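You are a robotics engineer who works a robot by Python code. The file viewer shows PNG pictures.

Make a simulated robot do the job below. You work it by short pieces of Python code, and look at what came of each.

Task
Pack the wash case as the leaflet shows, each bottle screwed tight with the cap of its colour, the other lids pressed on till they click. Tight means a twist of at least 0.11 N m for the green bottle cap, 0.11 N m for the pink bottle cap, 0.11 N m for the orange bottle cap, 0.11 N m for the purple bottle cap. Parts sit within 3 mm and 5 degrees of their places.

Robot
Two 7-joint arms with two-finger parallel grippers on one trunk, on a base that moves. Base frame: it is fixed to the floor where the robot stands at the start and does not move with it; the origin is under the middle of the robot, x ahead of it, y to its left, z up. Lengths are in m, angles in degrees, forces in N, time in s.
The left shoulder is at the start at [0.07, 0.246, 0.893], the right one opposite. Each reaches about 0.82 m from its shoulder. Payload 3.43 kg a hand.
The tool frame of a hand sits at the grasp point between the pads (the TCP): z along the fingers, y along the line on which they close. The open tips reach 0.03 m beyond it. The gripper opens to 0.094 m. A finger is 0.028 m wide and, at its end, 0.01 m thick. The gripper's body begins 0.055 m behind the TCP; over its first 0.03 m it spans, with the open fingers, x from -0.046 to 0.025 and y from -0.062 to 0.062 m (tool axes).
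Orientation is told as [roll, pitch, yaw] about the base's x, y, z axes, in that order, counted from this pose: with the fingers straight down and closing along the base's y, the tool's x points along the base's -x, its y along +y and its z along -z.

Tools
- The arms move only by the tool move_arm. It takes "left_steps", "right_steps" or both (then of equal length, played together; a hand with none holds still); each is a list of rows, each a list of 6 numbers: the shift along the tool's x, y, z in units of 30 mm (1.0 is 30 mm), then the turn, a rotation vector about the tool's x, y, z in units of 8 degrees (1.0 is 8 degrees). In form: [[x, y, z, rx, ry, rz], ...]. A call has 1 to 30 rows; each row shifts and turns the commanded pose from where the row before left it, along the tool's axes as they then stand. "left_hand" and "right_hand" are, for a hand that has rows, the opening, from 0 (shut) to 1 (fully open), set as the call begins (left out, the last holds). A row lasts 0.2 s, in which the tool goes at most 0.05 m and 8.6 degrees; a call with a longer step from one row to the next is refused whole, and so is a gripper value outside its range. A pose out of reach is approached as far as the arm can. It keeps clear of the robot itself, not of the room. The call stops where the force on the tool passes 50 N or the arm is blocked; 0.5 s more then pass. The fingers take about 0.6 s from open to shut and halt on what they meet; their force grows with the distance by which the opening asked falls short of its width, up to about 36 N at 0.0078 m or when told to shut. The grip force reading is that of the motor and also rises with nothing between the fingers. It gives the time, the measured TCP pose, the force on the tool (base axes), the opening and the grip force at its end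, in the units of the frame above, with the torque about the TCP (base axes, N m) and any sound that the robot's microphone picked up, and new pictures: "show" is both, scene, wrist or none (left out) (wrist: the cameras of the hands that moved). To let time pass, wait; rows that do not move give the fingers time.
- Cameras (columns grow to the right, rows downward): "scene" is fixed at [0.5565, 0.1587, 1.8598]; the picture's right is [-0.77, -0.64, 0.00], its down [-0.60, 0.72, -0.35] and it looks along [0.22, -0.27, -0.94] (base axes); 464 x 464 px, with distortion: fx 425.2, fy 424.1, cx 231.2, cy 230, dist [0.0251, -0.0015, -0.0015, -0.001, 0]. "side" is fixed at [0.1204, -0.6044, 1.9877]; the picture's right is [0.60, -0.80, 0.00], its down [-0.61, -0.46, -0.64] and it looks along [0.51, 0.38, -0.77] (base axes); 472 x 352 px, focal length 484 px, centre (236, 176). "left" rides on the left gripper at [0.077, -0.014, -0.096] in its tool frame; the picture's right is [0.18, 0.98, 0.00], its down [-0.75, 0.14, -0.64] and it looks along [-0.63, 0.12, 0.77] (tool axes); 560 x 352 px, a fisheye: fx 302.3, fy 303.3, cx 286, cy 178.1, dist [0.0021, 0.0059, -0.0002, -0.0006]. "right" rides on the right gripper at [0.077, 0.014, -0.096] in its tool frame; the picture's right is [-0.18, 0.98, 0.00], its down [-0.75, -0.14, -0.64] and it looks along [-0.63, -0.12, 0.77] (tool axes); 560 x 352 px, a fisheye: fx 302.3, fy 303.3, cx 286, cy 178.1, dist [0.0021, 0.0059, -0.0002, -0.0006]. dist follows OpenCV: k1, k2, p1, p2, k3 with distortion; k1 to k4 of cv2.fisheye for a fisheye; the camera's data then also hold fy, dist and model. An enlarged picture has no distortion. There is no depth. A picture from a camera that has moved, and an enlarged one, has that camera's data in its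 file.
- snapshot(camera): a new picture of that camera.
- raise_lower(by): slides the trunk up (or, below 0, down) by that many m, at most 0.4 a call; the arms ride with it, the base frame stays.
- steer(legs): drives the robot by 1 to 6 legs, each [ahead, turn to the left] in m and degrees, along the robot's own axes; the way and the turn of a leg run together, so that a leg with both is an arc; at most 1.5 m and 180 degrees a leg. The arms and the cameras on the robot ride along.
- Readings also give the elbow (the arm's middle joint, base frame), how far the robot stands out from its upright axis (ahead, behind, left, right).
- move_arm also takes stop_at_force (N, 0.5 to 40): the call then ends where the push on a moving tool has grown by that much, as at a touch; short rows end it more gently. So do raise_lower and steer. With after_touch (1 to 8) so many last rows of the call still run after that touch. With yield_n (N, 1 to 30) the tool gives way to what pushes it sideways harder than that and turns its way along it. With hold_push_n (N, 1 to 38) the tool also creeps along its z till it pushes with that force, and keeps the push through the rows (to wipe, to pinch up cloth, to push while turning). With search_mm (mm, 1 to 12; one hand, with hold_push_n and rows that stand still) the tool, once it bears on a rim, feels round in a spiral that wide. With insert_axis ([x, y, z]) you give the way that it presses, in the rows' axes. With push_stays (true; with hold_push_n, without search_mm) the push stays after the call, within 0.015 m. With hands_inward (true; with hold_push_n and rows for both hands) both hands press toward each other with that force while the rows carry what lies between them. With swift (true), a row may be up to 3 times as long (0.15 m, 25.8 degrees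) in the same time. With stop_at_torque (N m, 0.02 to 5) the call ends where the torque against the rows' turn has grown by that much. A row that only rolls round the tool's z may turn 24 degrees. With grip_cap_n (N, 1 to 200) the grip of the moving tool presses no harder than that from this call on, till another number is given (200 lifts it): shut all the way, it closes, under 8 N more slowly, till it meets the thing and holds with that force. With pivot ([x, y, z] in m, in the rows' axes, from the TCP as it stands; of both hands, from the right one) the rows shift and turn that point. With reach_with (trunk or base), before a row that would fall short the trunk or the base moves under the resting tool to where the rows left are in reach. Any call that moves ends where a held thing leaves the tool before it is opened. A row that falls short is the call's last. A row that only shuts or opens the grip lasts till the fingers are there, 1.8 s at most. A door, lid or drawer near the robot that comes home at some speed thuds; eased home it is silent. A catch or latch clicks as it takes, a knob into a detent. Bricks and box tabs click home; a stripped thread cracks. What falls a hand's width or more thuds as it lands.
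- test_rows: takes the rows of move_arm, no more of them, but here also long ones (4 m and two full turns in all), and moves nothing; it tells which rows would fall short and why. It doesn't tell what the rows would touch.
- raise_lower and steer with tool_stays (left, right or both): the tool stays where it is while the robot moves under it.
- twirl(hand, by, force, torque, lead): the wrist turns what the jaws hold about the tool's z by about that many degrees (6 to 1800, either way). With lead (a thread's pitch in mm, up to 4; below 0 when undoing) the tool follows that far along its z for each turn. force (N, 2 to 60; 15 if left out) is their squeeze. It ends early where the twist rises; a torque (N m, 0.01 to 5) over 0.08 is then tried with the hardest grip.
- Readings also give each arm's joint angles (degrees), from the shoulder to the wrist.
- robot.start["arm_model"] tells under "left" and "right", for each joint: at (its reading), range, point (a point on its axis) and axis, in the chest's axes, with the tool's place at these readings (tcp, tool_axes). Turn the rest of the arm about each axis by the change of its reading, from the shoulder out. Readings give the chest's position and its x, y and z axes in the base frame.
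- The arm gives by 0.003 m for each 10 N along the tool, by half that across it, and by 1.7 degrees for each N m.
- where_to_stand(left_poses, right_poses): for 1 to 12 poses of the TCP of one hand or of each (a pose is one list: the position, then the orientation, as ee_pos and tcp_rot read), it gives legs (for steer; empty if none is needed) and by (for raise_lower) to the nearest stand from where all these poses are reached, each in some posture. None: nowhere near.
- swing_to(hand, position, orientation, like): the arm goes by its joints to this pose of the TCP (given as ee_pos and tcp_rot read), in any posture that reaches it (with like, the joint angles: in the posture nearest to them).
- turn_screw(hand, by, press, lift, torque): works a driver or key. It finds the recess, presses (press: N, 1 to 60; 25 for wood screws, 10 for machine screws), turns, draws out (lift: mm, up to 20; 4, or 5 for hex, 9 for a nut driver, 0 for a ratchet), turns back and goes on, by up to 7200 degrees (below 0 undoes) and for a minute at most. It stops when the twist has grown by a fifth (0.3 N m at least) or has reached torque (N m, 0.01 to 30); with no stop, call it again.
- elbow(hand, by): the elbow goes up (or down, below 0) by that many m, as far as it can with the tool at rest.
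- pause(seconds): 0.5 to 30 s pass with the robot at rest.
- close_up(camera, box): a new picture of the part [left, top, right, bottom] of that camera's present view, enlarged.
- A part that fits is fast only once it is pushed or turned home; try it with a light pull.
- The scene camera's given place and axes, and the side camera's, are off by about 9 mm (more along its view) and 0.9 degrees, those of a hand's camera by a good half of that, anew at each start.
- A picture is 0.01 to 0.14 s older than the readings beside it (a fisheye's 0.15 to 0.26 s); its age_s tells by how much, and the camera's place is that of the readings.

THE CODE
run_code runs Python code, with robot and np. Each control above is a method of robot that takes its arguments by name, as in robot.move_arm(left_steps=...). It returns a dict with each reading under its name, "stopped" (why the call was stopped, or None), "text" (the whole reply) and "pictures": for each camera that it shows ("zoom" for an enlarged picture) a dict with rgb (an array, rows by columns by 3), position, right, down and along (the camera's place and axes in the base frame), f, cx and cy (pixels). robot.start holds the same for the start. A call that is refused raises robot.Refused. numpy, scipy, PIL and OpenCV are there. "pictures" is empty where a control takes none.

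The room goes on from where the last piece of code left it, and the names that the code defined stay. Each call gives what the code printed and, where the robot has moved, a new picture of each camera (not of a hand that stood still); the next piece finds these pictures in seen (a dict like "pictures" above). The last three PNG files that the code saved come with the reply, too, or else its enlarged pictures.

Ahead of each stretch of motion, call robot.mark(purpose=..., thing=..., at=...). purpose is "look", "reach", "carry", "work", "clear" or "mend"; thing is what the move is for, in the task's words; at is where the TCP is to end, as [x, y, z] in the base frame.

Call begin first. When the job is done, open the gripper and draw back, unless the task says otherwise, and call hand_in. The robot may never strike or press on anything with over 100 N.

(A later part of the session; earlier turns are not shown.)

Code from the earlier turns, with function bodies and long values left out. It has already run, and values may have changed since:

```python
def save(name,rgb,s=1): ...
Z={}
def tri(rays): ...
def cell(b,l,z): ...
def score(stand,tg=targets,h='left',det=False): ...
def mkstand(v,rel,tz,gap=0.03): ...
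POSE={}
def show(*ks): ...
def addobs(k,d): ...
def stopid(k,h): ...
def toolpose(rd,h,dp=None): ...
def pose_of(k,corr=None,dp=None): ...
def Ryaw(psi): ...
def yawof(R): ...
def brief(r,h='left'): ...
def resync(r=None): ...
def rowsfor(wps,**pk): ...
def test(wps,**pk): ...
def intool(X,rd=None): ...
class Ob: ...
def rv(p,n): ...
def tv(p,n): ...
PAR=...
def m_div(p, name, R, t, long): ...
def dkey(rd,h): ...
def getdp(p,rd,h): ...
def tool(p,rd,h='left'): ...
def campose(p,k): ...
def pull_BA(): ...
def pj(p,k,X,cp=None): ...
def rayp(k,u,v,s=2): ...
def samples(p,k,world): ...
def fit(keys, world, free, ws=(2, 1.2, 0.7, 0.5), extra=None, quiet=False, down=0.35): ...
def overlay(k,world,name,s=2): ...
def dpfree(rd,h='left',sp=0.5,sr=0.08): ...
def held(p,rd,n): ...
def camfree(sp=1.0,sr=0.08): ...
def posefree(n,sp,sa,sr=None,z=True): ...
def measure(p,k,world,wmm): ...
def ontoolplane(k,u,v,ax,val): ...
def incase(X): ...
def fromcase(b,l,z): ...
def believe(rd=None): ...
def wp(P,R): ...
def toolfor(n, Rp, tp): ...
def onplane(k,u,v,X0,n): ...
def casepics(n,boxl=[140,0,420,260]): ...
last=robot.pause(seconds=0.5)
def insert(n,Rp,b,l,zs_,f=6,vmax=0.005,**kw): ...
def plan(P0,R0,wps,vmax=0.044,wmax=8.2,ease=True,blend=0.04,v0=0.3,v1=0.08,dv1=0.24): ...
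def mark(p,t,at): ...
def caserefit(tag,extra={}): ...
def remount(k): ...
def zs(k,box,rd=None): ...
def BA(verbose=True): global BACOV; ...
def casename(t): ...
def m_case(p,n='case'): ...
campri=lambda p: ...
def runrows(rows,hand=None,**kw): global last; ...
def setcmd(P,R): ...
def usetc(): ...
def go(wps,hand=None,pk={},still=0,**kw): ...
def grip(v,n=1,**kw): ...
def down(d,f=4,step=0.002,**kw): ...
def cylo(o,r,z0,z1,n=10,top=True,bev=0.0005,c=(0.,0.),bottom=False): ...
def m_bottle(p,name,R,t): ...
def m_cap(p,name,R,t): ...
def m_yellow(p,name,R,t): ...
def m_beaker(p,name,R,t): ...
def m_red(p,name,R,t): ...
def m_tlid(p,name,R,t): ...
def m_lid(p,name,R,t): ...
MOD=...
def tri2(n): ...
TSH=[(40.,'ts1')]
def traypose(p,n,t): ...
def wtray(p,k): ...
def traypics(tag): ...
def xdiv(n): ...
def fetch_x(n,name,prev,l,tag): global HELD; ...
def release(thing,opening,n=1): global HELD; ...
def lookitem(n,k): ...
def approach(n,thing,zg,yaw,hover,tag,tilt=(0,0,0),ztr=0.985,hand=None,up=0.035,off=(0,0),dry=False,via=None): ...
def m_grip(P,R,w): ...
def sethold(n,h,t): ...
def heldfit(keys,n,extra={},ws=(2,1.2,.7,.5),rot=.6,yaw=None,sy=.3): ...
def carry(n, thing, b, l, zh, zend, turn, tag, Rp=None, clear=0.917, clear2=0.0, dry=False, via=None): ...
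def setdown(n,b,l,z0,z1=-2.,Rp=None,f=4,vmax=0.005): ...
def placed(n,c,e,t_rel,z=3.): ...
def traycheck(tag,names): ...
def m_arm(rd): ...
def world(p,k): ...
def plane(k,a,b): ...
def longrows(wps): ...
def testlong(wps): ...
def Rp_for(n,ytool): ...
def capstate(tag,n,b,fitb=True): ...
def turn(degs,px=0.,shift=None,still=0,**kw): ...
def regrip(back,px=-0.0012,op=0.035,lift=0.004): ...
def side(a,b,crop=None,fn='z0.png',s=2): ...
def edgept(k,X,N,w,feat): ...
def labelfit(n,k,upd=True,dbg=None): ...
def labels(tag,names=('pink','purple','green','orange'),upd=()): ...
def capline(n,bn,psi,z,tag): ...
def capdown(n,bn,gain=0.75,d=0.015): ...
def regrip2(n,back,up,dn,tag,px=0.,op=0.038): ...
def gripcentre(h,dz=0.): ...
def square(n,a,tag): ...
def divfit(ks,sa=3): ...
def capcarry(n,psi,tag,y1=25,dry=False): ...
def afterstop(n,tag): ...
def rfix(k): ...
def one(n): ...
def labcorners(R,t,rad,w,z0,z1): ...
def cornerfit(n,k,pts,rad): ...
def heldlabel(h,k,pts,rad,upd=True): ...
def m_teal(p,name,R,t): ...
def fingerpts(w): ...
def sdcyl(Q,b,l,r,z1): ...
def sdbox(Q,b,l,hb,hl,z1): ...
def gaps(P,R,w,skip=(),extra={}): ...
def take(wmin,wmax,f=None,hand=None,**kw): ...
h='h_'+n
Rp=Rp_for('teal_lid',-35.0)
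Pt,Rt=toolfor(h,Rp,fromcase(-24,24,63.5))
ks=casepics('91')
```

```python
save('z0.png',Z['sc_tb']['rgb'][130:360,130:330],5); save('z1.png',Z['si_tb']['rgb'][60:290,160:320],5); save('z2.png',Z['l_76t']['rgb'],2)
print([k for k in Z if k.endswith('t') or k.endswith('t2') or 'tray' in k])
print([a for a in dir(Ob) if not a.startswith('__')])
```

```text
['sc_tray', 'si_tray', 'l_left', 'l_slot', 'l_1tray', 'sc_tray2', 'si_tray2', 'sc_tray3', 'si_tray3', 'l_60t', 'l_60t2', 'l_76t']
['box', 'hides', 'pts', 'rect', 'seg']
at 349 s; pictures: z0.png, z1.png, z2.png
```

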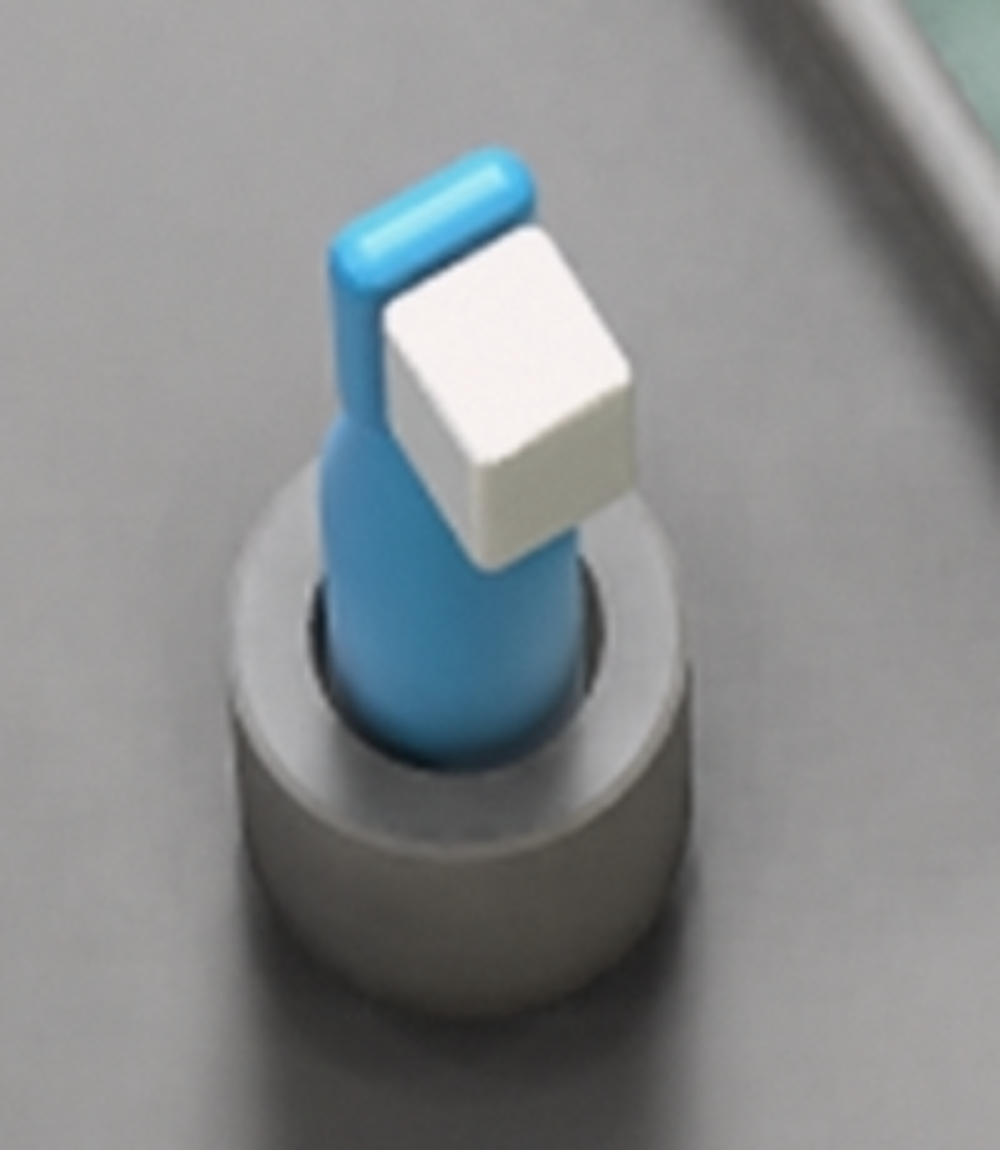

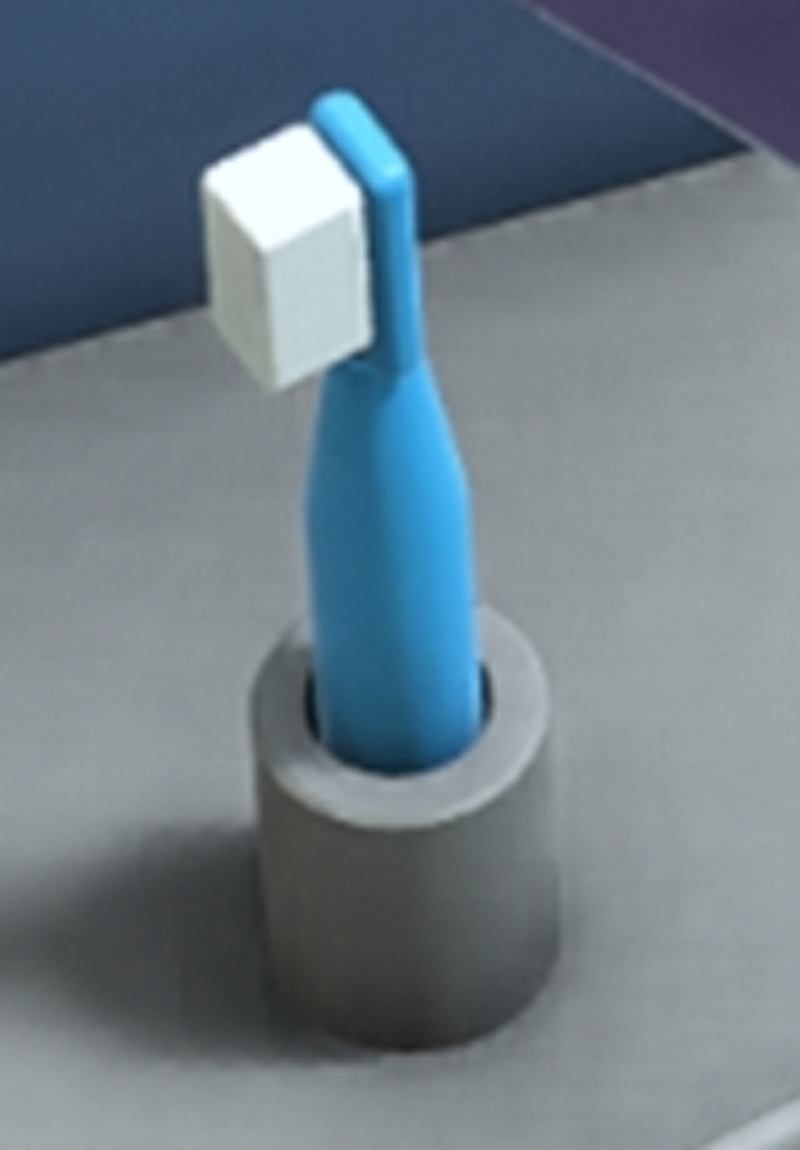

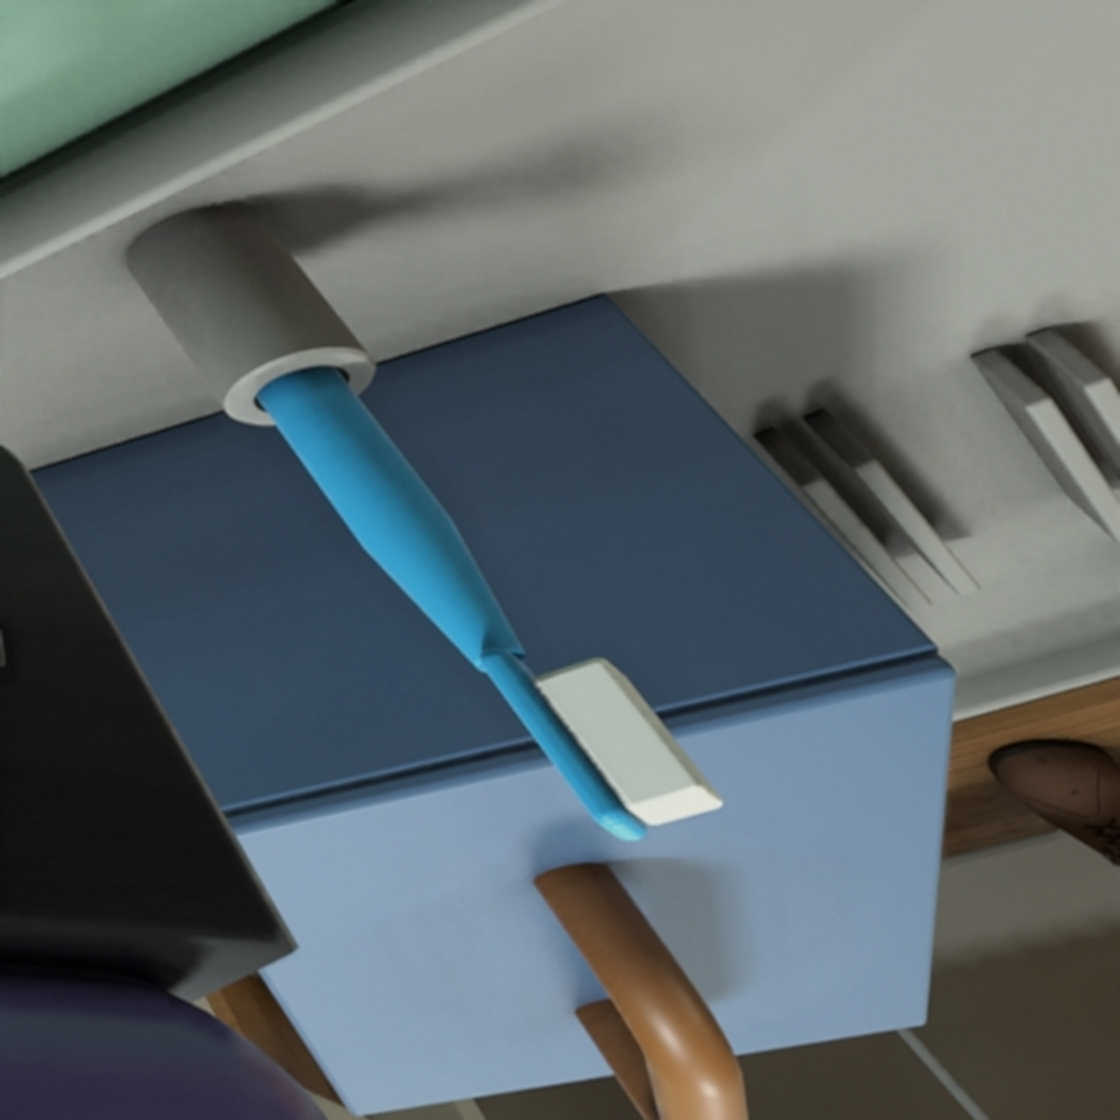

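```python
def m_brush(p,name,R,t):
    o=Ob(name,R,t); g=lambda k:p['tb_'+k]/1000
    r,h1,h2,H,hx,hy,bx,by,b0,b1=map(g,['r','h1','h2','H','hx','hy','bx','by','b0','b1']); z0=g('z0')
    o.cyl.append((np.zeros(2),r,z0+0.002,h1,22)); o.csol.append((np.zeros(2),r,z0,h1))
    for i in range(7): o.csol.append((np.zeros(2),r+(0.0037-r)*(i+.5)/7,h1+(h2-h1)*i/7,h1+(h2-h1)*(i+1)/7))
    for s in(1,-1):
        c=np.array([0,s*(hy-hx)]); o.cyl.append((c,hx,h2+.001,H-hx,12)); o.csol.append((c,hx,h2,H-hx*.6))
    o.box((-hx,-hy+hx,h2),(hx,hy-hx,H-hx*.6)).box((-hx*.7,-hy+hx,h2),(hx*.7,hy-hx,H-hx*.3))
    for s in(1,-1): o.seg((s*hx*.7,-hy+hx,H-hx*.3),(s*hx*.7,hy-hx,H-hx*.3),6)
    o.box((hx,-by,b0),(bx,by,b1)); cx=(hx+bx)/2
    o.rect((bx-hx)/2,by,b1,7,7,c=(cx,0)).rect((bx-hx)/2,by,b0,7,7,c=(cx,0))
    for s in(1,-1): o.seg((bx,s*by,b0),(bx,s*by,b1),10)
    return o
def m_stand(p,name,R,t): return cylo(Ob(name,R,t),p['st_r']/1000,0,p['st_h']/1000,10,bev=0.0005,bottom=True)
PAR.update({'tb_r':6.3,'tb_h1':58.,'tb_h2':72.,'tb_H':98.,'tb_hx':1.8,'tb_hy':5.5,'tb_bx':10.8,'tb_by':4.5,'tb_b0':77.,'tb_b1':95.,'tb_z0':0.,'st_r':11.5,'st_h':30.})
for q in('brush','stand'): PAR.update({'t_%s.x'%q:743.5,'t_%s.y'%q:-42.5,'t_%s.z'%q:805.3,'t_%s.a'%q:160.,'t_%s.rx'%q:0.,'t_%s.ry'%q:0.})
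MOD['brush']=m_brush; MOD['stand']=m_stand
def wb(p,k): rd=POSE[k]; return [m_grip(*tool(p,rd),rd['left_width']),m_brush(p,'brush',*traypose(p,'brush',rd['time'])),m_stand(p,'stand',*traypose(p,'stand',rd['time']))]
print(TSH,[POSE[k]['time'] for k in('l_76t','l_60t','l_60t2')])
# triangulate bristle block top corners (far end)
A=tri([rayp('sc_tb',130+478/5,130+462/5,1),rayp('si_tb',160+203/5,60+180/5,1)]); B=tri([rayp('sc_tb',130+632/5,130+372/5,1),rayp('si_tb',160+266/5,60+250/5,1)])
C=tri([rayp('sc_tb',130+383/5,130+312/5,1),rayp('si_tb',160+298/5,60+122/5,1)]); D=tri([rayp('sc_tb',130+540/5,130+222/5,1),rayp('si_tb',160+360/5,60+192/5,1)])
for q in(A,B,C,D): print((q[0]*1000).round(1),np.round(q[1],4))
d=(A[0]+B[0]-C[0]-D[0])/2; print(np.degrees(np.arctan2(d[1],d[0])),np.linalg.norm(d))
print('shift',traypose(PAR,'brush',349)[1]*1000)
overlay('sc_tb',wb,'z0.png'); overlay('si_tb',wb,'z1.png'); overlay('l_76t',wb,'z2.png')
```

```text
[(40.0, 'ts1')] [298.4, 239.9, 241.9]
[735.1 -35.6 901.1] [0.0003 0.0003]
[732.6 -43.2 901.3] [0.0001 0.0001]
[742.7 -38.2 902. ] [0.0003 0.0003]
[740.  -45.7 902.4] [0.0001 0.0001]
161.145564820139 0.007922466374640398
shift [741.8349 -41.7016 805.3286]
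at 349 s; pictures: z0.png, z1.png, z2.png
```

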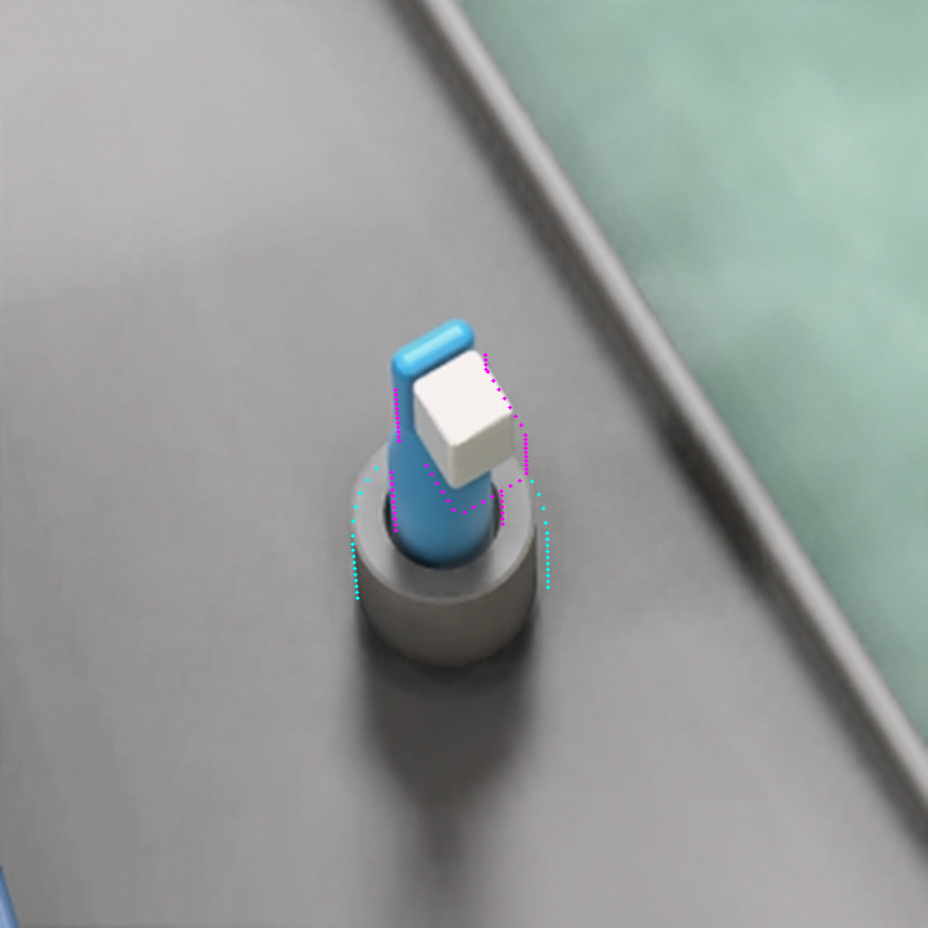

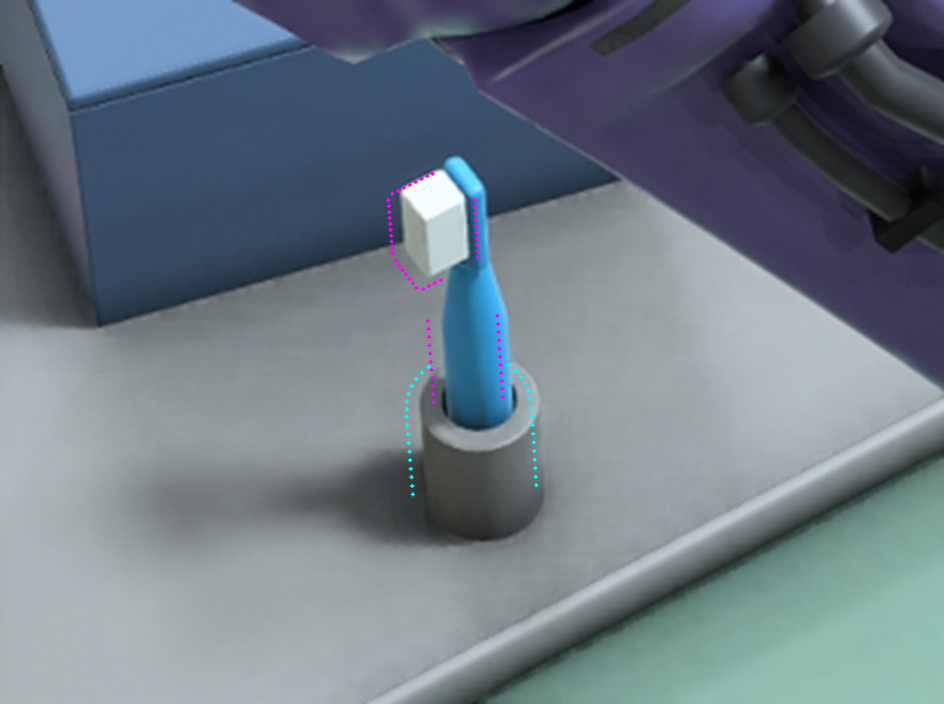

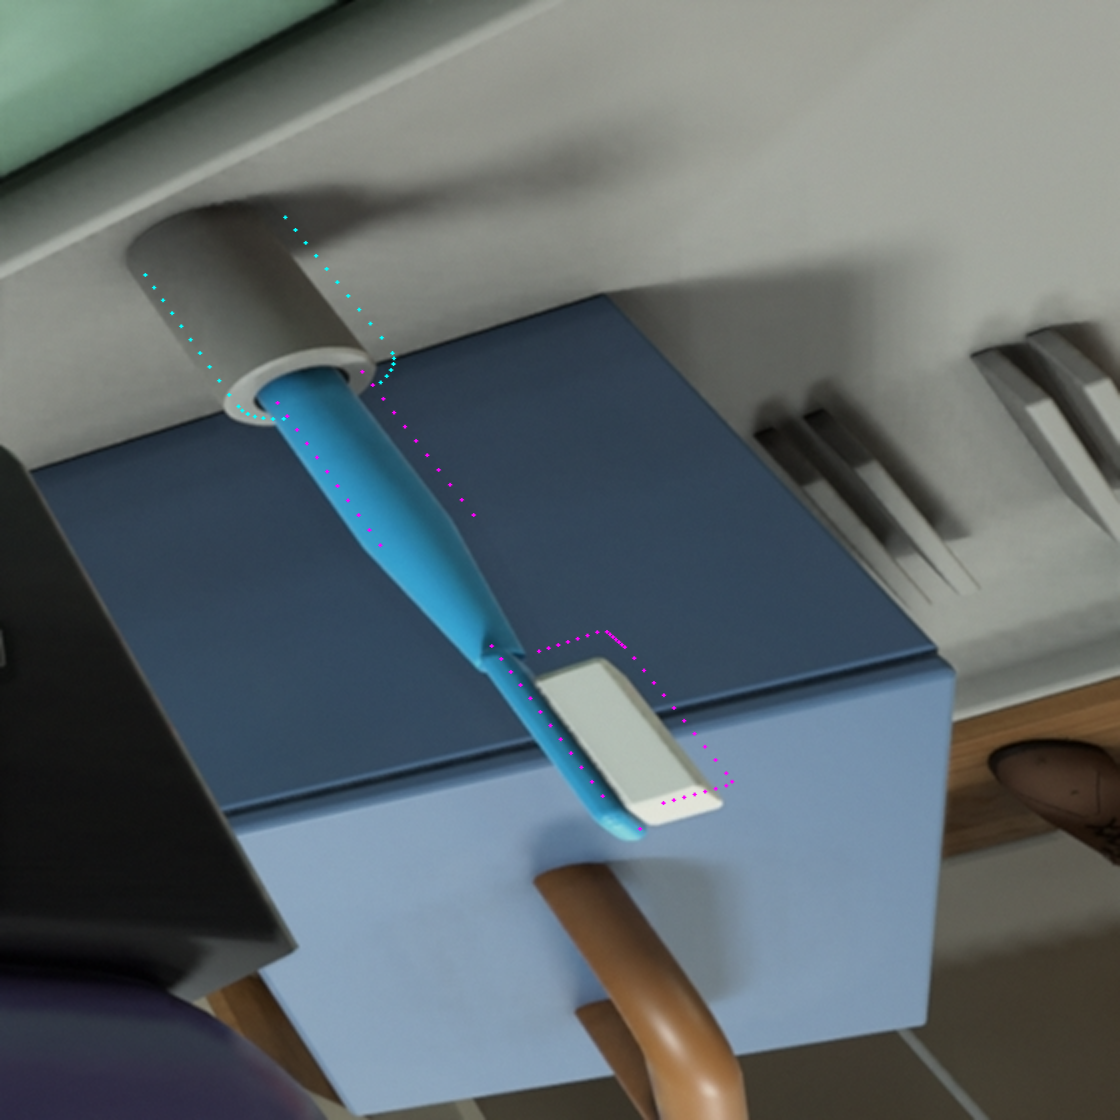

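```python
for q in('brush','stand'): PAR['t_%s.x'%q]+=1.7; PAR['t_%s.y'%q]-=0.8; PAR['t_%s.a'%q]=161.
PAR.update({'tb_r':6.,'tb_H':99.5,'tb_hx':1.6,'tb_hy':5.3,'tb_bx':9.6,'tb_by':4.1,'tb_b0':79.5,'tb_b1':96.5,'st_r':11.})
kb=['sc_tb','si_tb','l_76t','l_60t','l_60t2']
fr={'t_brush.x':(None,1.5),'t_brush.y':(None,1.5),'t_brush.a':(None,2.),'t_stand.x':(None,1.5),'t_stand.y':(None,1.5),'st_r':(None,.6),'st_h':(None,1.5),**{'tb_'+k:(None,.5) for k in('r','hx','hy','bx','by')},**{'tb_'+k:(None,1.5) for k in('H','b0','b1')}}
for k in kb[2:]: fr.update(dpfree(POSE[k],'left',.8,.1))
fit(kb,wb,fr,ws=(1.5,1,.7,.5,.4))
overlay('sc_tb',wb,'z0.png'); overlay('si_tb',wb,'z1.png'); overlay('l_76t',wb,'z2.png'); print(traypose(PAR,'brush',349))
```

```text
n {'sc_tb': 90, 'si_tb': 91, 'l_76t': 94, 'l_60t': 64, 'l_60t2': 47} med|r| 0.35
t_brush.x=745.34(0.10)  t_brush.y=-43.47(0.09)  t_brush.a=160.43(0.91)  t_stand.x=745.41(0.11)  t_stand.y=-43.55(0.11)  st_r=10.96(0.07)  st_h=29.94(0.34)  tb_r=5.96(0.05)  tb_hx=1.88(0.19)  tb_hy=5.00(0.14)  tb_bx=10.68(0.13)  tb_by=4.12(0.11)  tb_H=99.50(1.50)  tb_b0=79.25(0.28)  tb_b1=96.86(0.31)
   dp_left_239.90 [-0.58  0.19  0.47  0.01  0.02 -0.  ] [0.47 0.38 0.5  0.09 0.09 0.1 ]
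   dp_left_241.90 [ 0.22  0.11 -0.47 -0.   -0.02 -0.  ] [0.49 0.38 0.51 0.1  0.1  0.1 ]
   dp_left_298.40 [-0.31 -0.01 -0.73 -0.04  0.03  0.02] [0.51 0.7  0.5  0.08 0.09 0.09]
(array([[-0.9431, -0.3325,  0.    ],
       [ 0.3325, -0.9431,  0.    ],
       [ 0.    ,  0.    ,  1.    ]]), array([ 0.7437, -0.0427,  0.8053]))
at 349 s; pictures: z0.png, z1.png, z2.png
```

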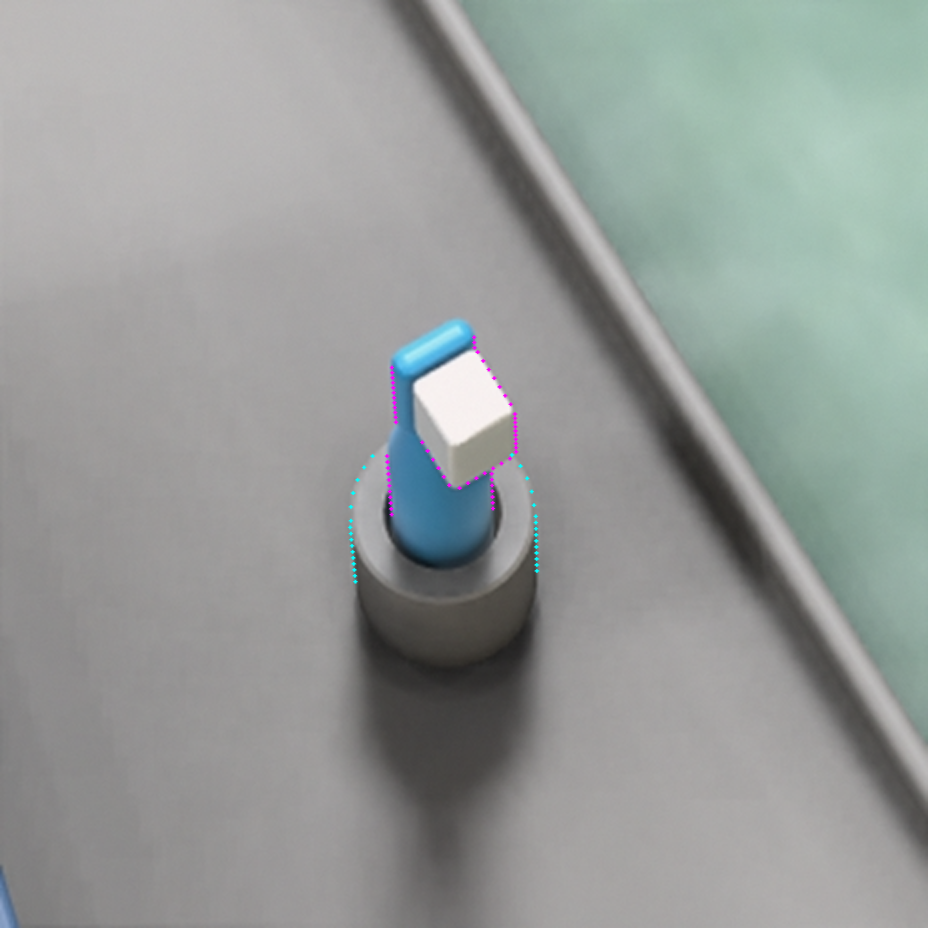

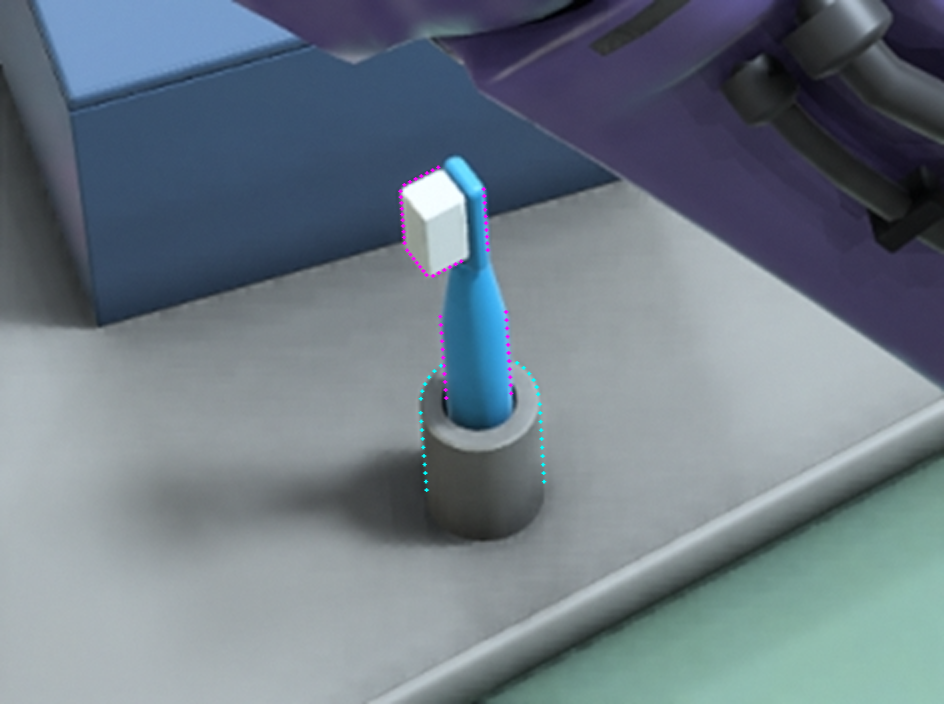

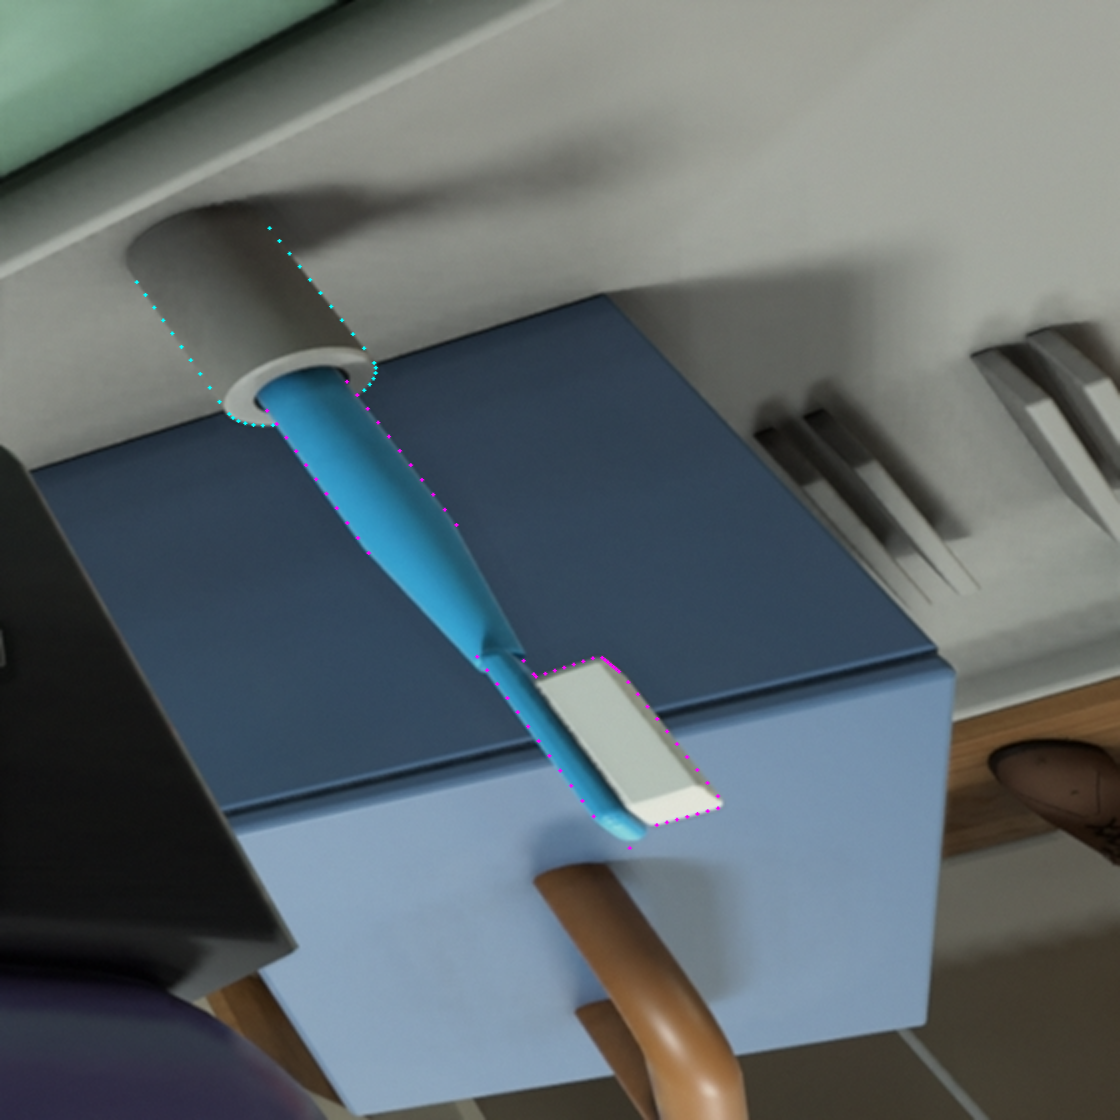

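```python
print([k for k in Z if 'leaf' in k or 'lf' in k][:30])
zs('si_lf',[335,195,425,280]); zs('sc_lf',[190,60,305,145]); show('si_lf','sc_lf')
approach('brush','toothbrush',0.073,-19.4,0.04,'92',dry=True)
```

```text
[]
13 rows: every row is in reach
at 349 s; pictures: scene, side, z0.png, z1.png
```

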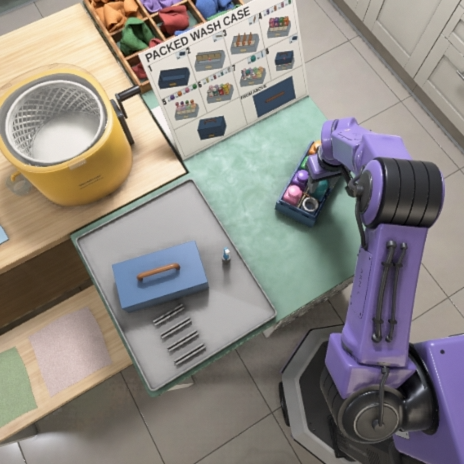

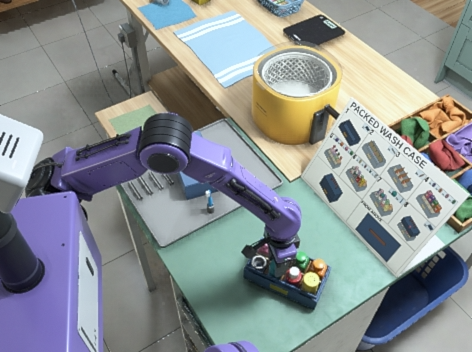

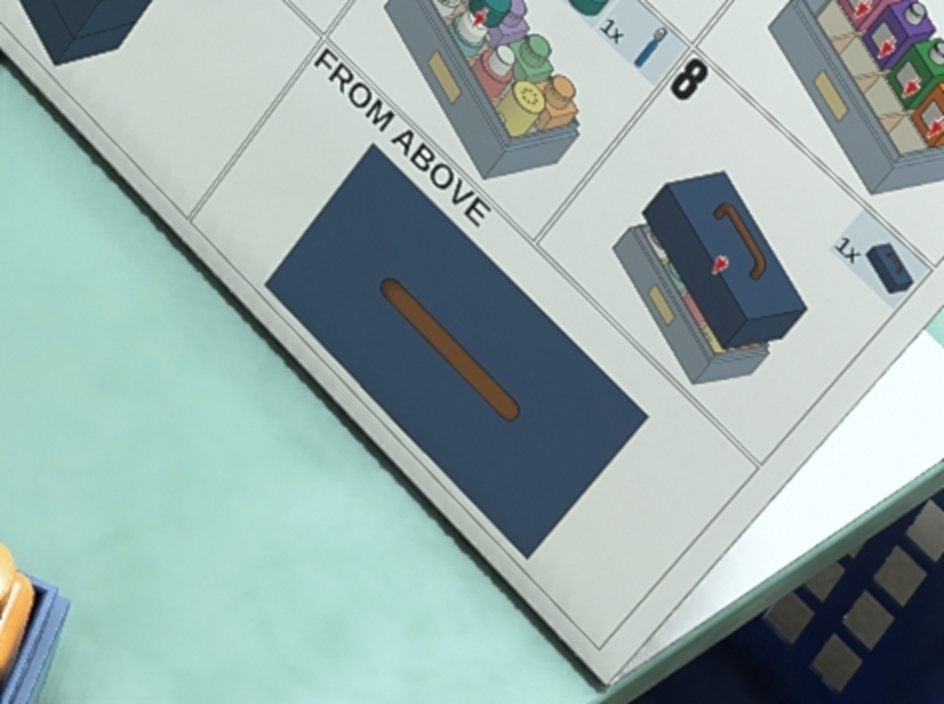

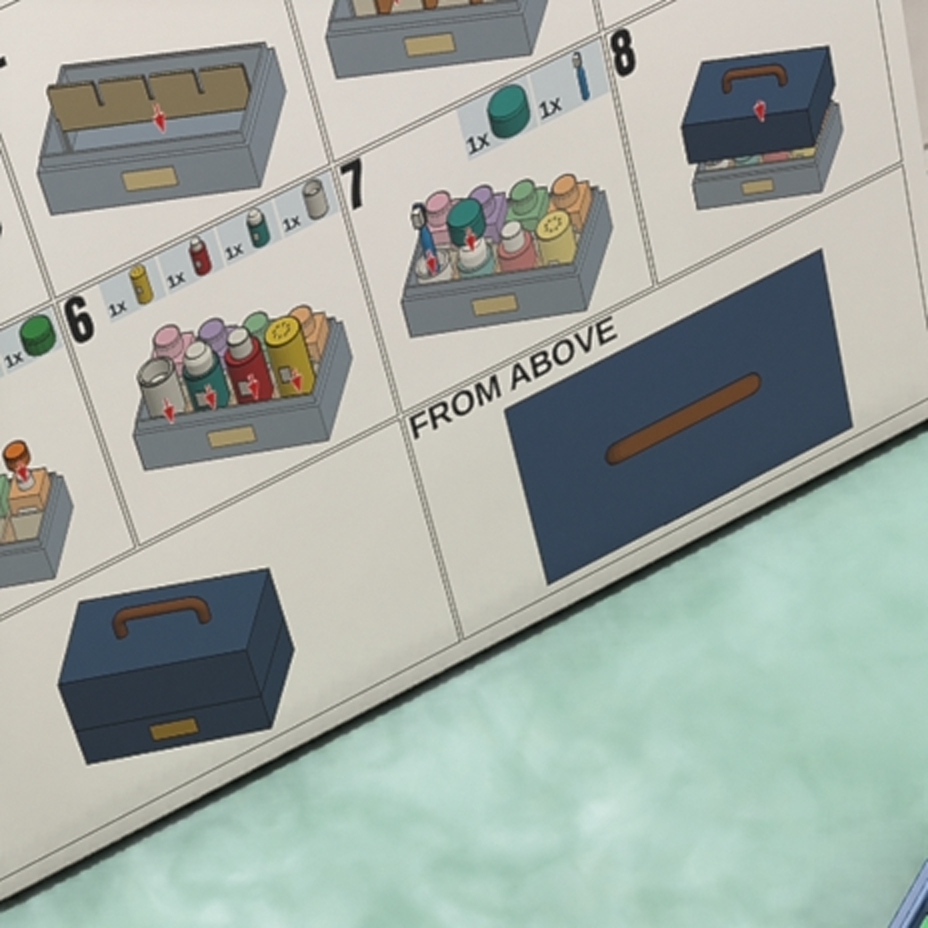

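```python
zs('sc_lf7',[232,76,272,106]); save('z0.png',Z['sc_lf7']['rgb'],3)
zs('si_lf7',[362,168,402,198]); save('z1.png',Z['si_lf7']['rgb'],3)
zs('r_full',[0,0,560,352]); save('z2.png',Z['r_full']['rgb'],2)
```

```text
at 349 s; pictures: z0.png, z1.png, z2.png
```

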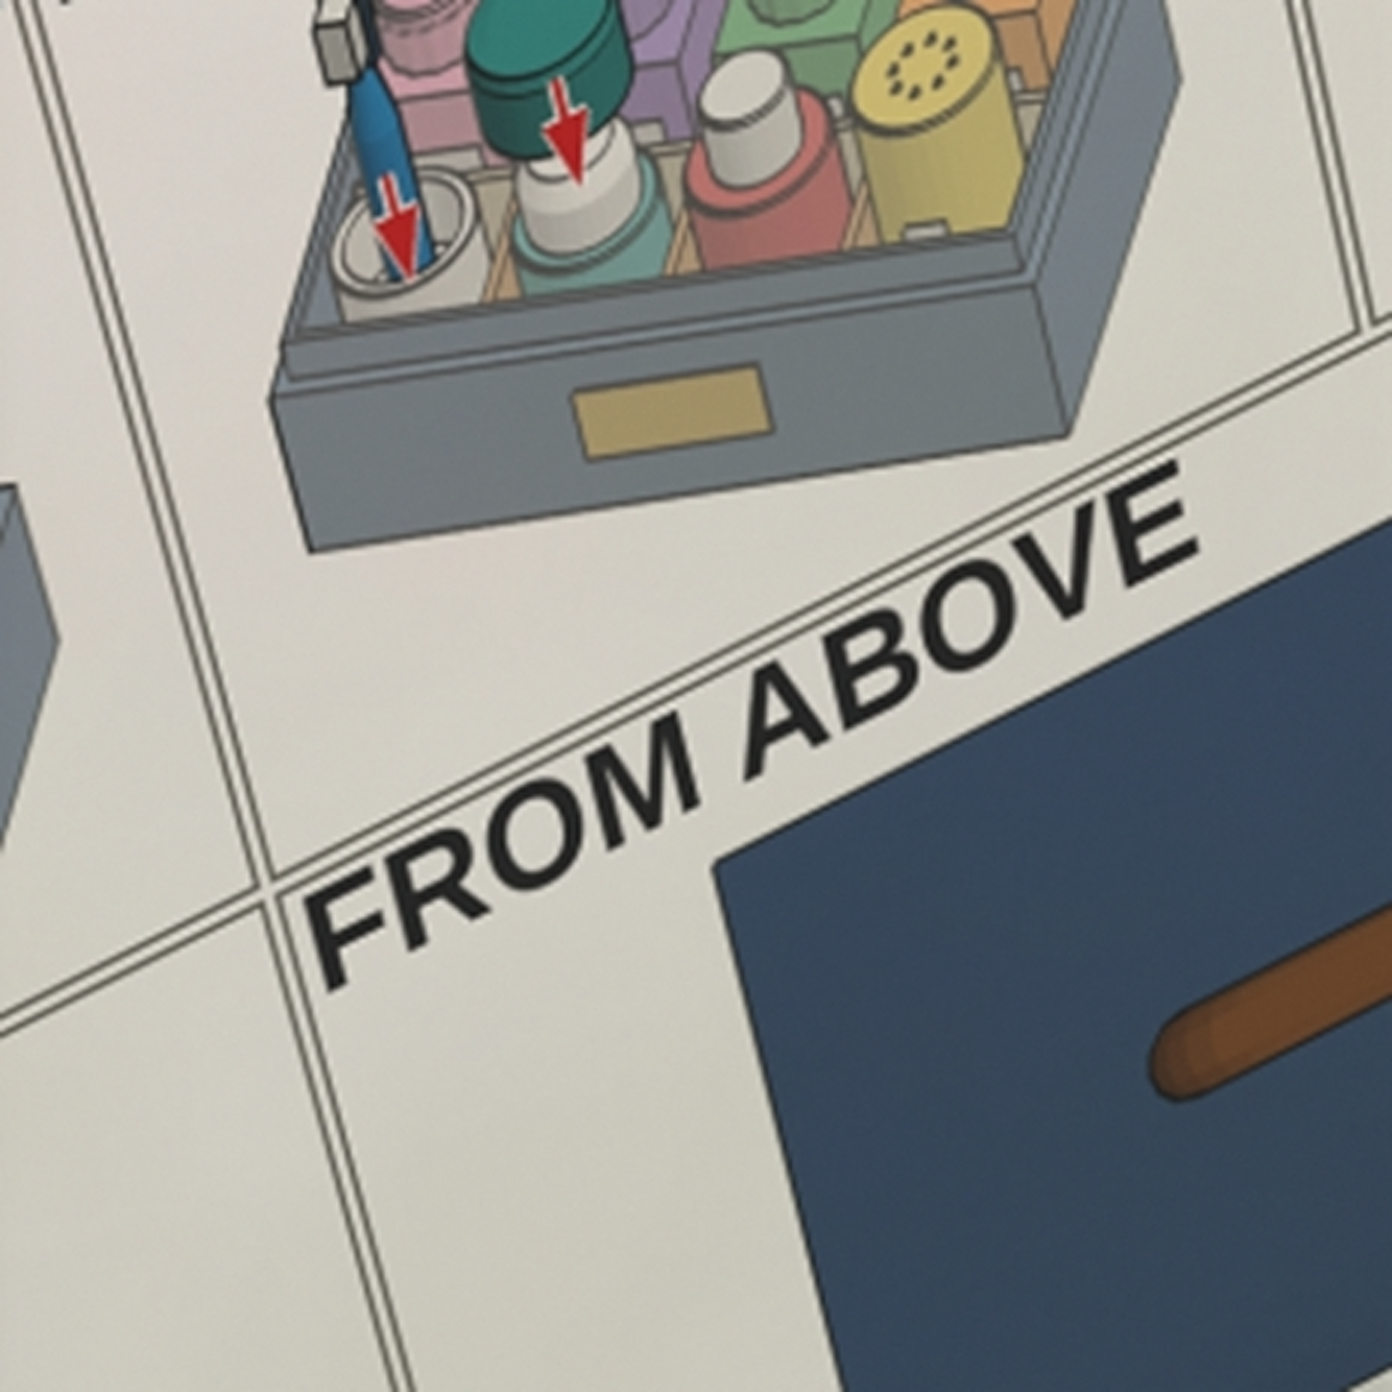

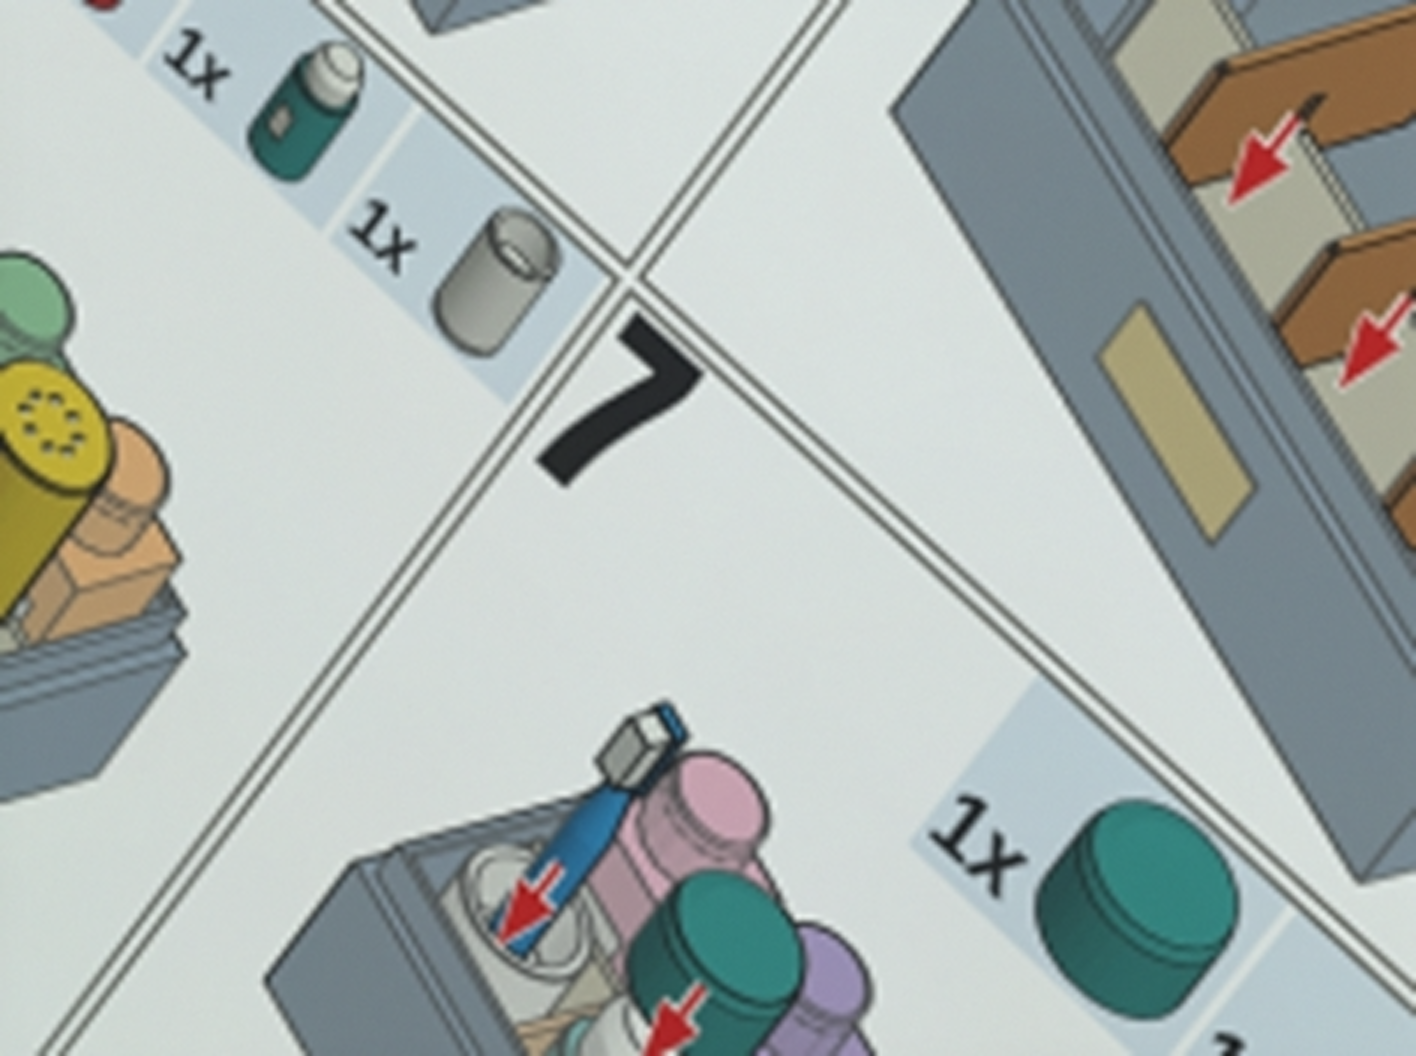

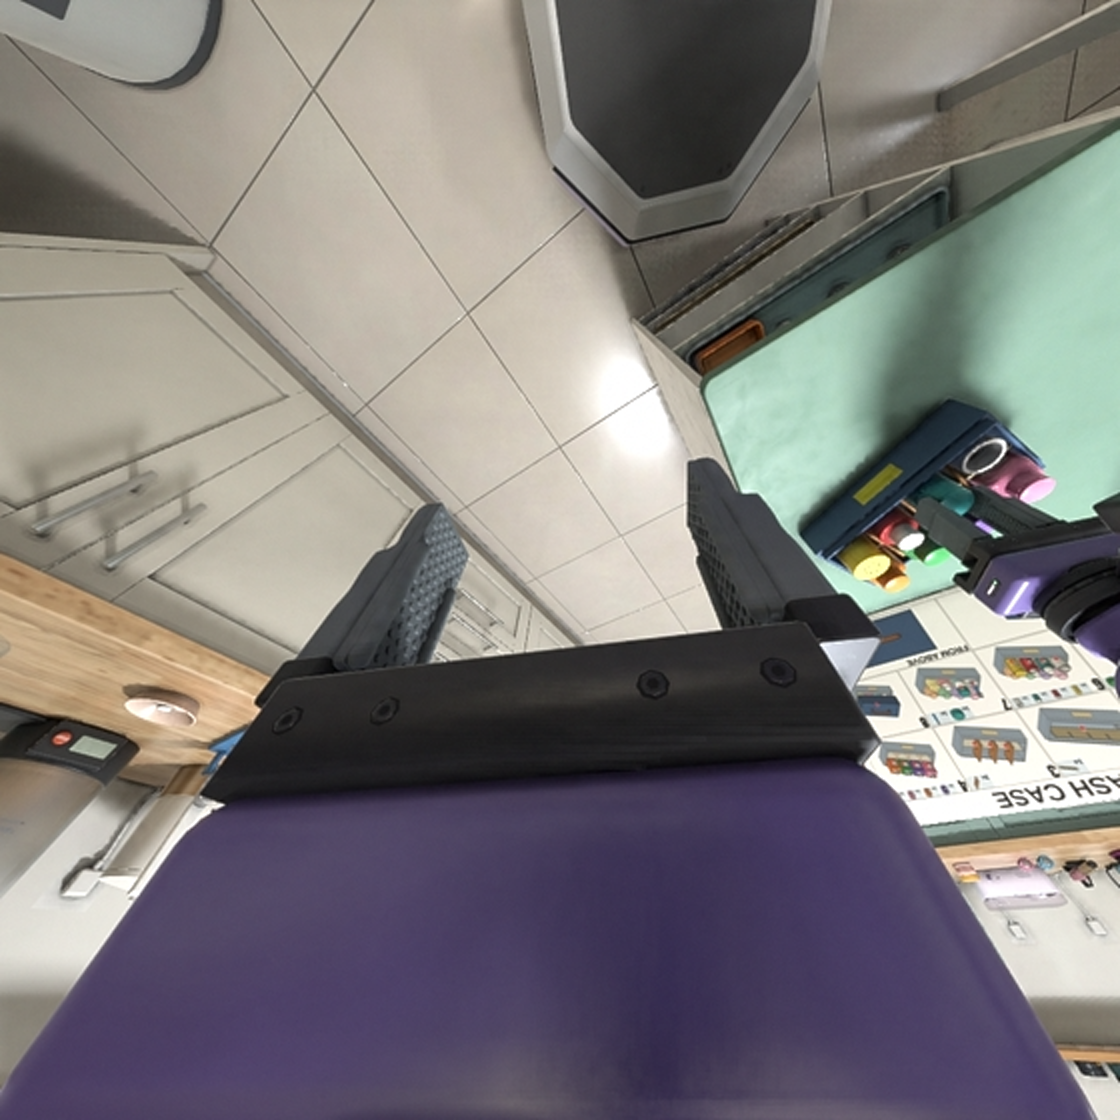

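```python
print(gaps(*tool(PAR,last),0.044,skip=('teal','tealhead')))
t_rel=release('teal lid',0.044); placed('teal_lid',[-24.2,23.1],[-10.],t_rel,z=64.3)
approach('brush','toothbrush',0.072,-19.4,0.042,'92')
rfix('r_92a'); caserefit('92a',{'c_teal.x':(None,1.),'c_teal.y':(None,1.),'c_teal_lid.x':(None,1.),'c_teal_lid.y':(None,1.),'c_teal_lid.z':(None,1.),'c_beaker.x':(None,1.),'c_beaker.y':(None,1.)})
overlay('r_92a',world,'z1.png'); save('z2.png',Z['si_92a']['rgb'],2)
```

```text
[(np.float64(3.6), 'red'), (np.float64(4.1), 'purple'), (np.float64(5.9), 'cap_purple')]
t 349.5 stop None | pos [0.6699, -0.3237, 0.9092] rot [0.1, -0.1, -34.7] F [1.5, 0.8, -0.3] M [0.02, -0.04, -0.01] w 0.0438 g 0.0 
   q [128.0, -12.7, 5.3, 88.6, 17.2, -44.7, 27.8] elbow [0.5256, -0.1406, 1.3399] chest [0.1746, -0.0673, 1.1925]
   >> left joints allow a turn about the tool's z of: [250.0, -40.0]
   vs TC mm [-0.3  1.1 -0.3] deg [ 0.18 -0.11  0.31]
t 352.5 stop None | pos [0.745, -0.0404, 0.9499] rot [0.0, -0.1, -19.6] F [-1.0, 0.1, -0.7] M [-0.03, -0.04, -0.01] w 0.0438 g 0.0 
   q [149.8, 14.1, -20.9, 118.4, 6.4, -33.1, 7.8] elbow [0.5683, 0.0195, 1.4225] chest [0.1747, -0.067, 1.1925]
   >> left joints allow a turn about the tool's z of: [250.0, -200.0]
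   vs TC mm [1.3 2.3 0.6] deg [-0.03 -0.09 -0.2 ]
   vs aim mm [1.3 2.3 0.6]
n {'l_92': 74} med|r| 0.91
t_brush.x=744.93(0.27)  t_brush.y=-43.36(0.11)
   dp_left_352.50 [ 0.   -0.    0.05 -0.    0.   -0.  ] [0.01 0.01 0.49 0.01 0.01 0.01]
   moved by [-0.4095  0.1076]
n {'sc_92a': 53, 'si_92a': 599, 'r_92a': 559} med|r| 0.87
case.x=697.15(0.10)  case.y=-341.53(0.06)  case.a=10.04(0.06)  c_teal.x=-24.17(0.90)  c_teal.y=23.02(0.23)  c_teal_lid.x=-24.21(0.44)  c_teal_lid.y=22.57(0.20)  c_teal_lid.z=64.47(0.44)  c_beaker.x=-24.40(0.24)  c_beaker.y=72.03(0.13)
   dp_right_352.50 [ 0.26  0.46 -0.34  0.02  0.02  0.08] [0.35 0.37 0.39 0.05 0.05 0.05]
at 353 s; pictures: scene, left, side, z0.png, z1.png, z2.png
```

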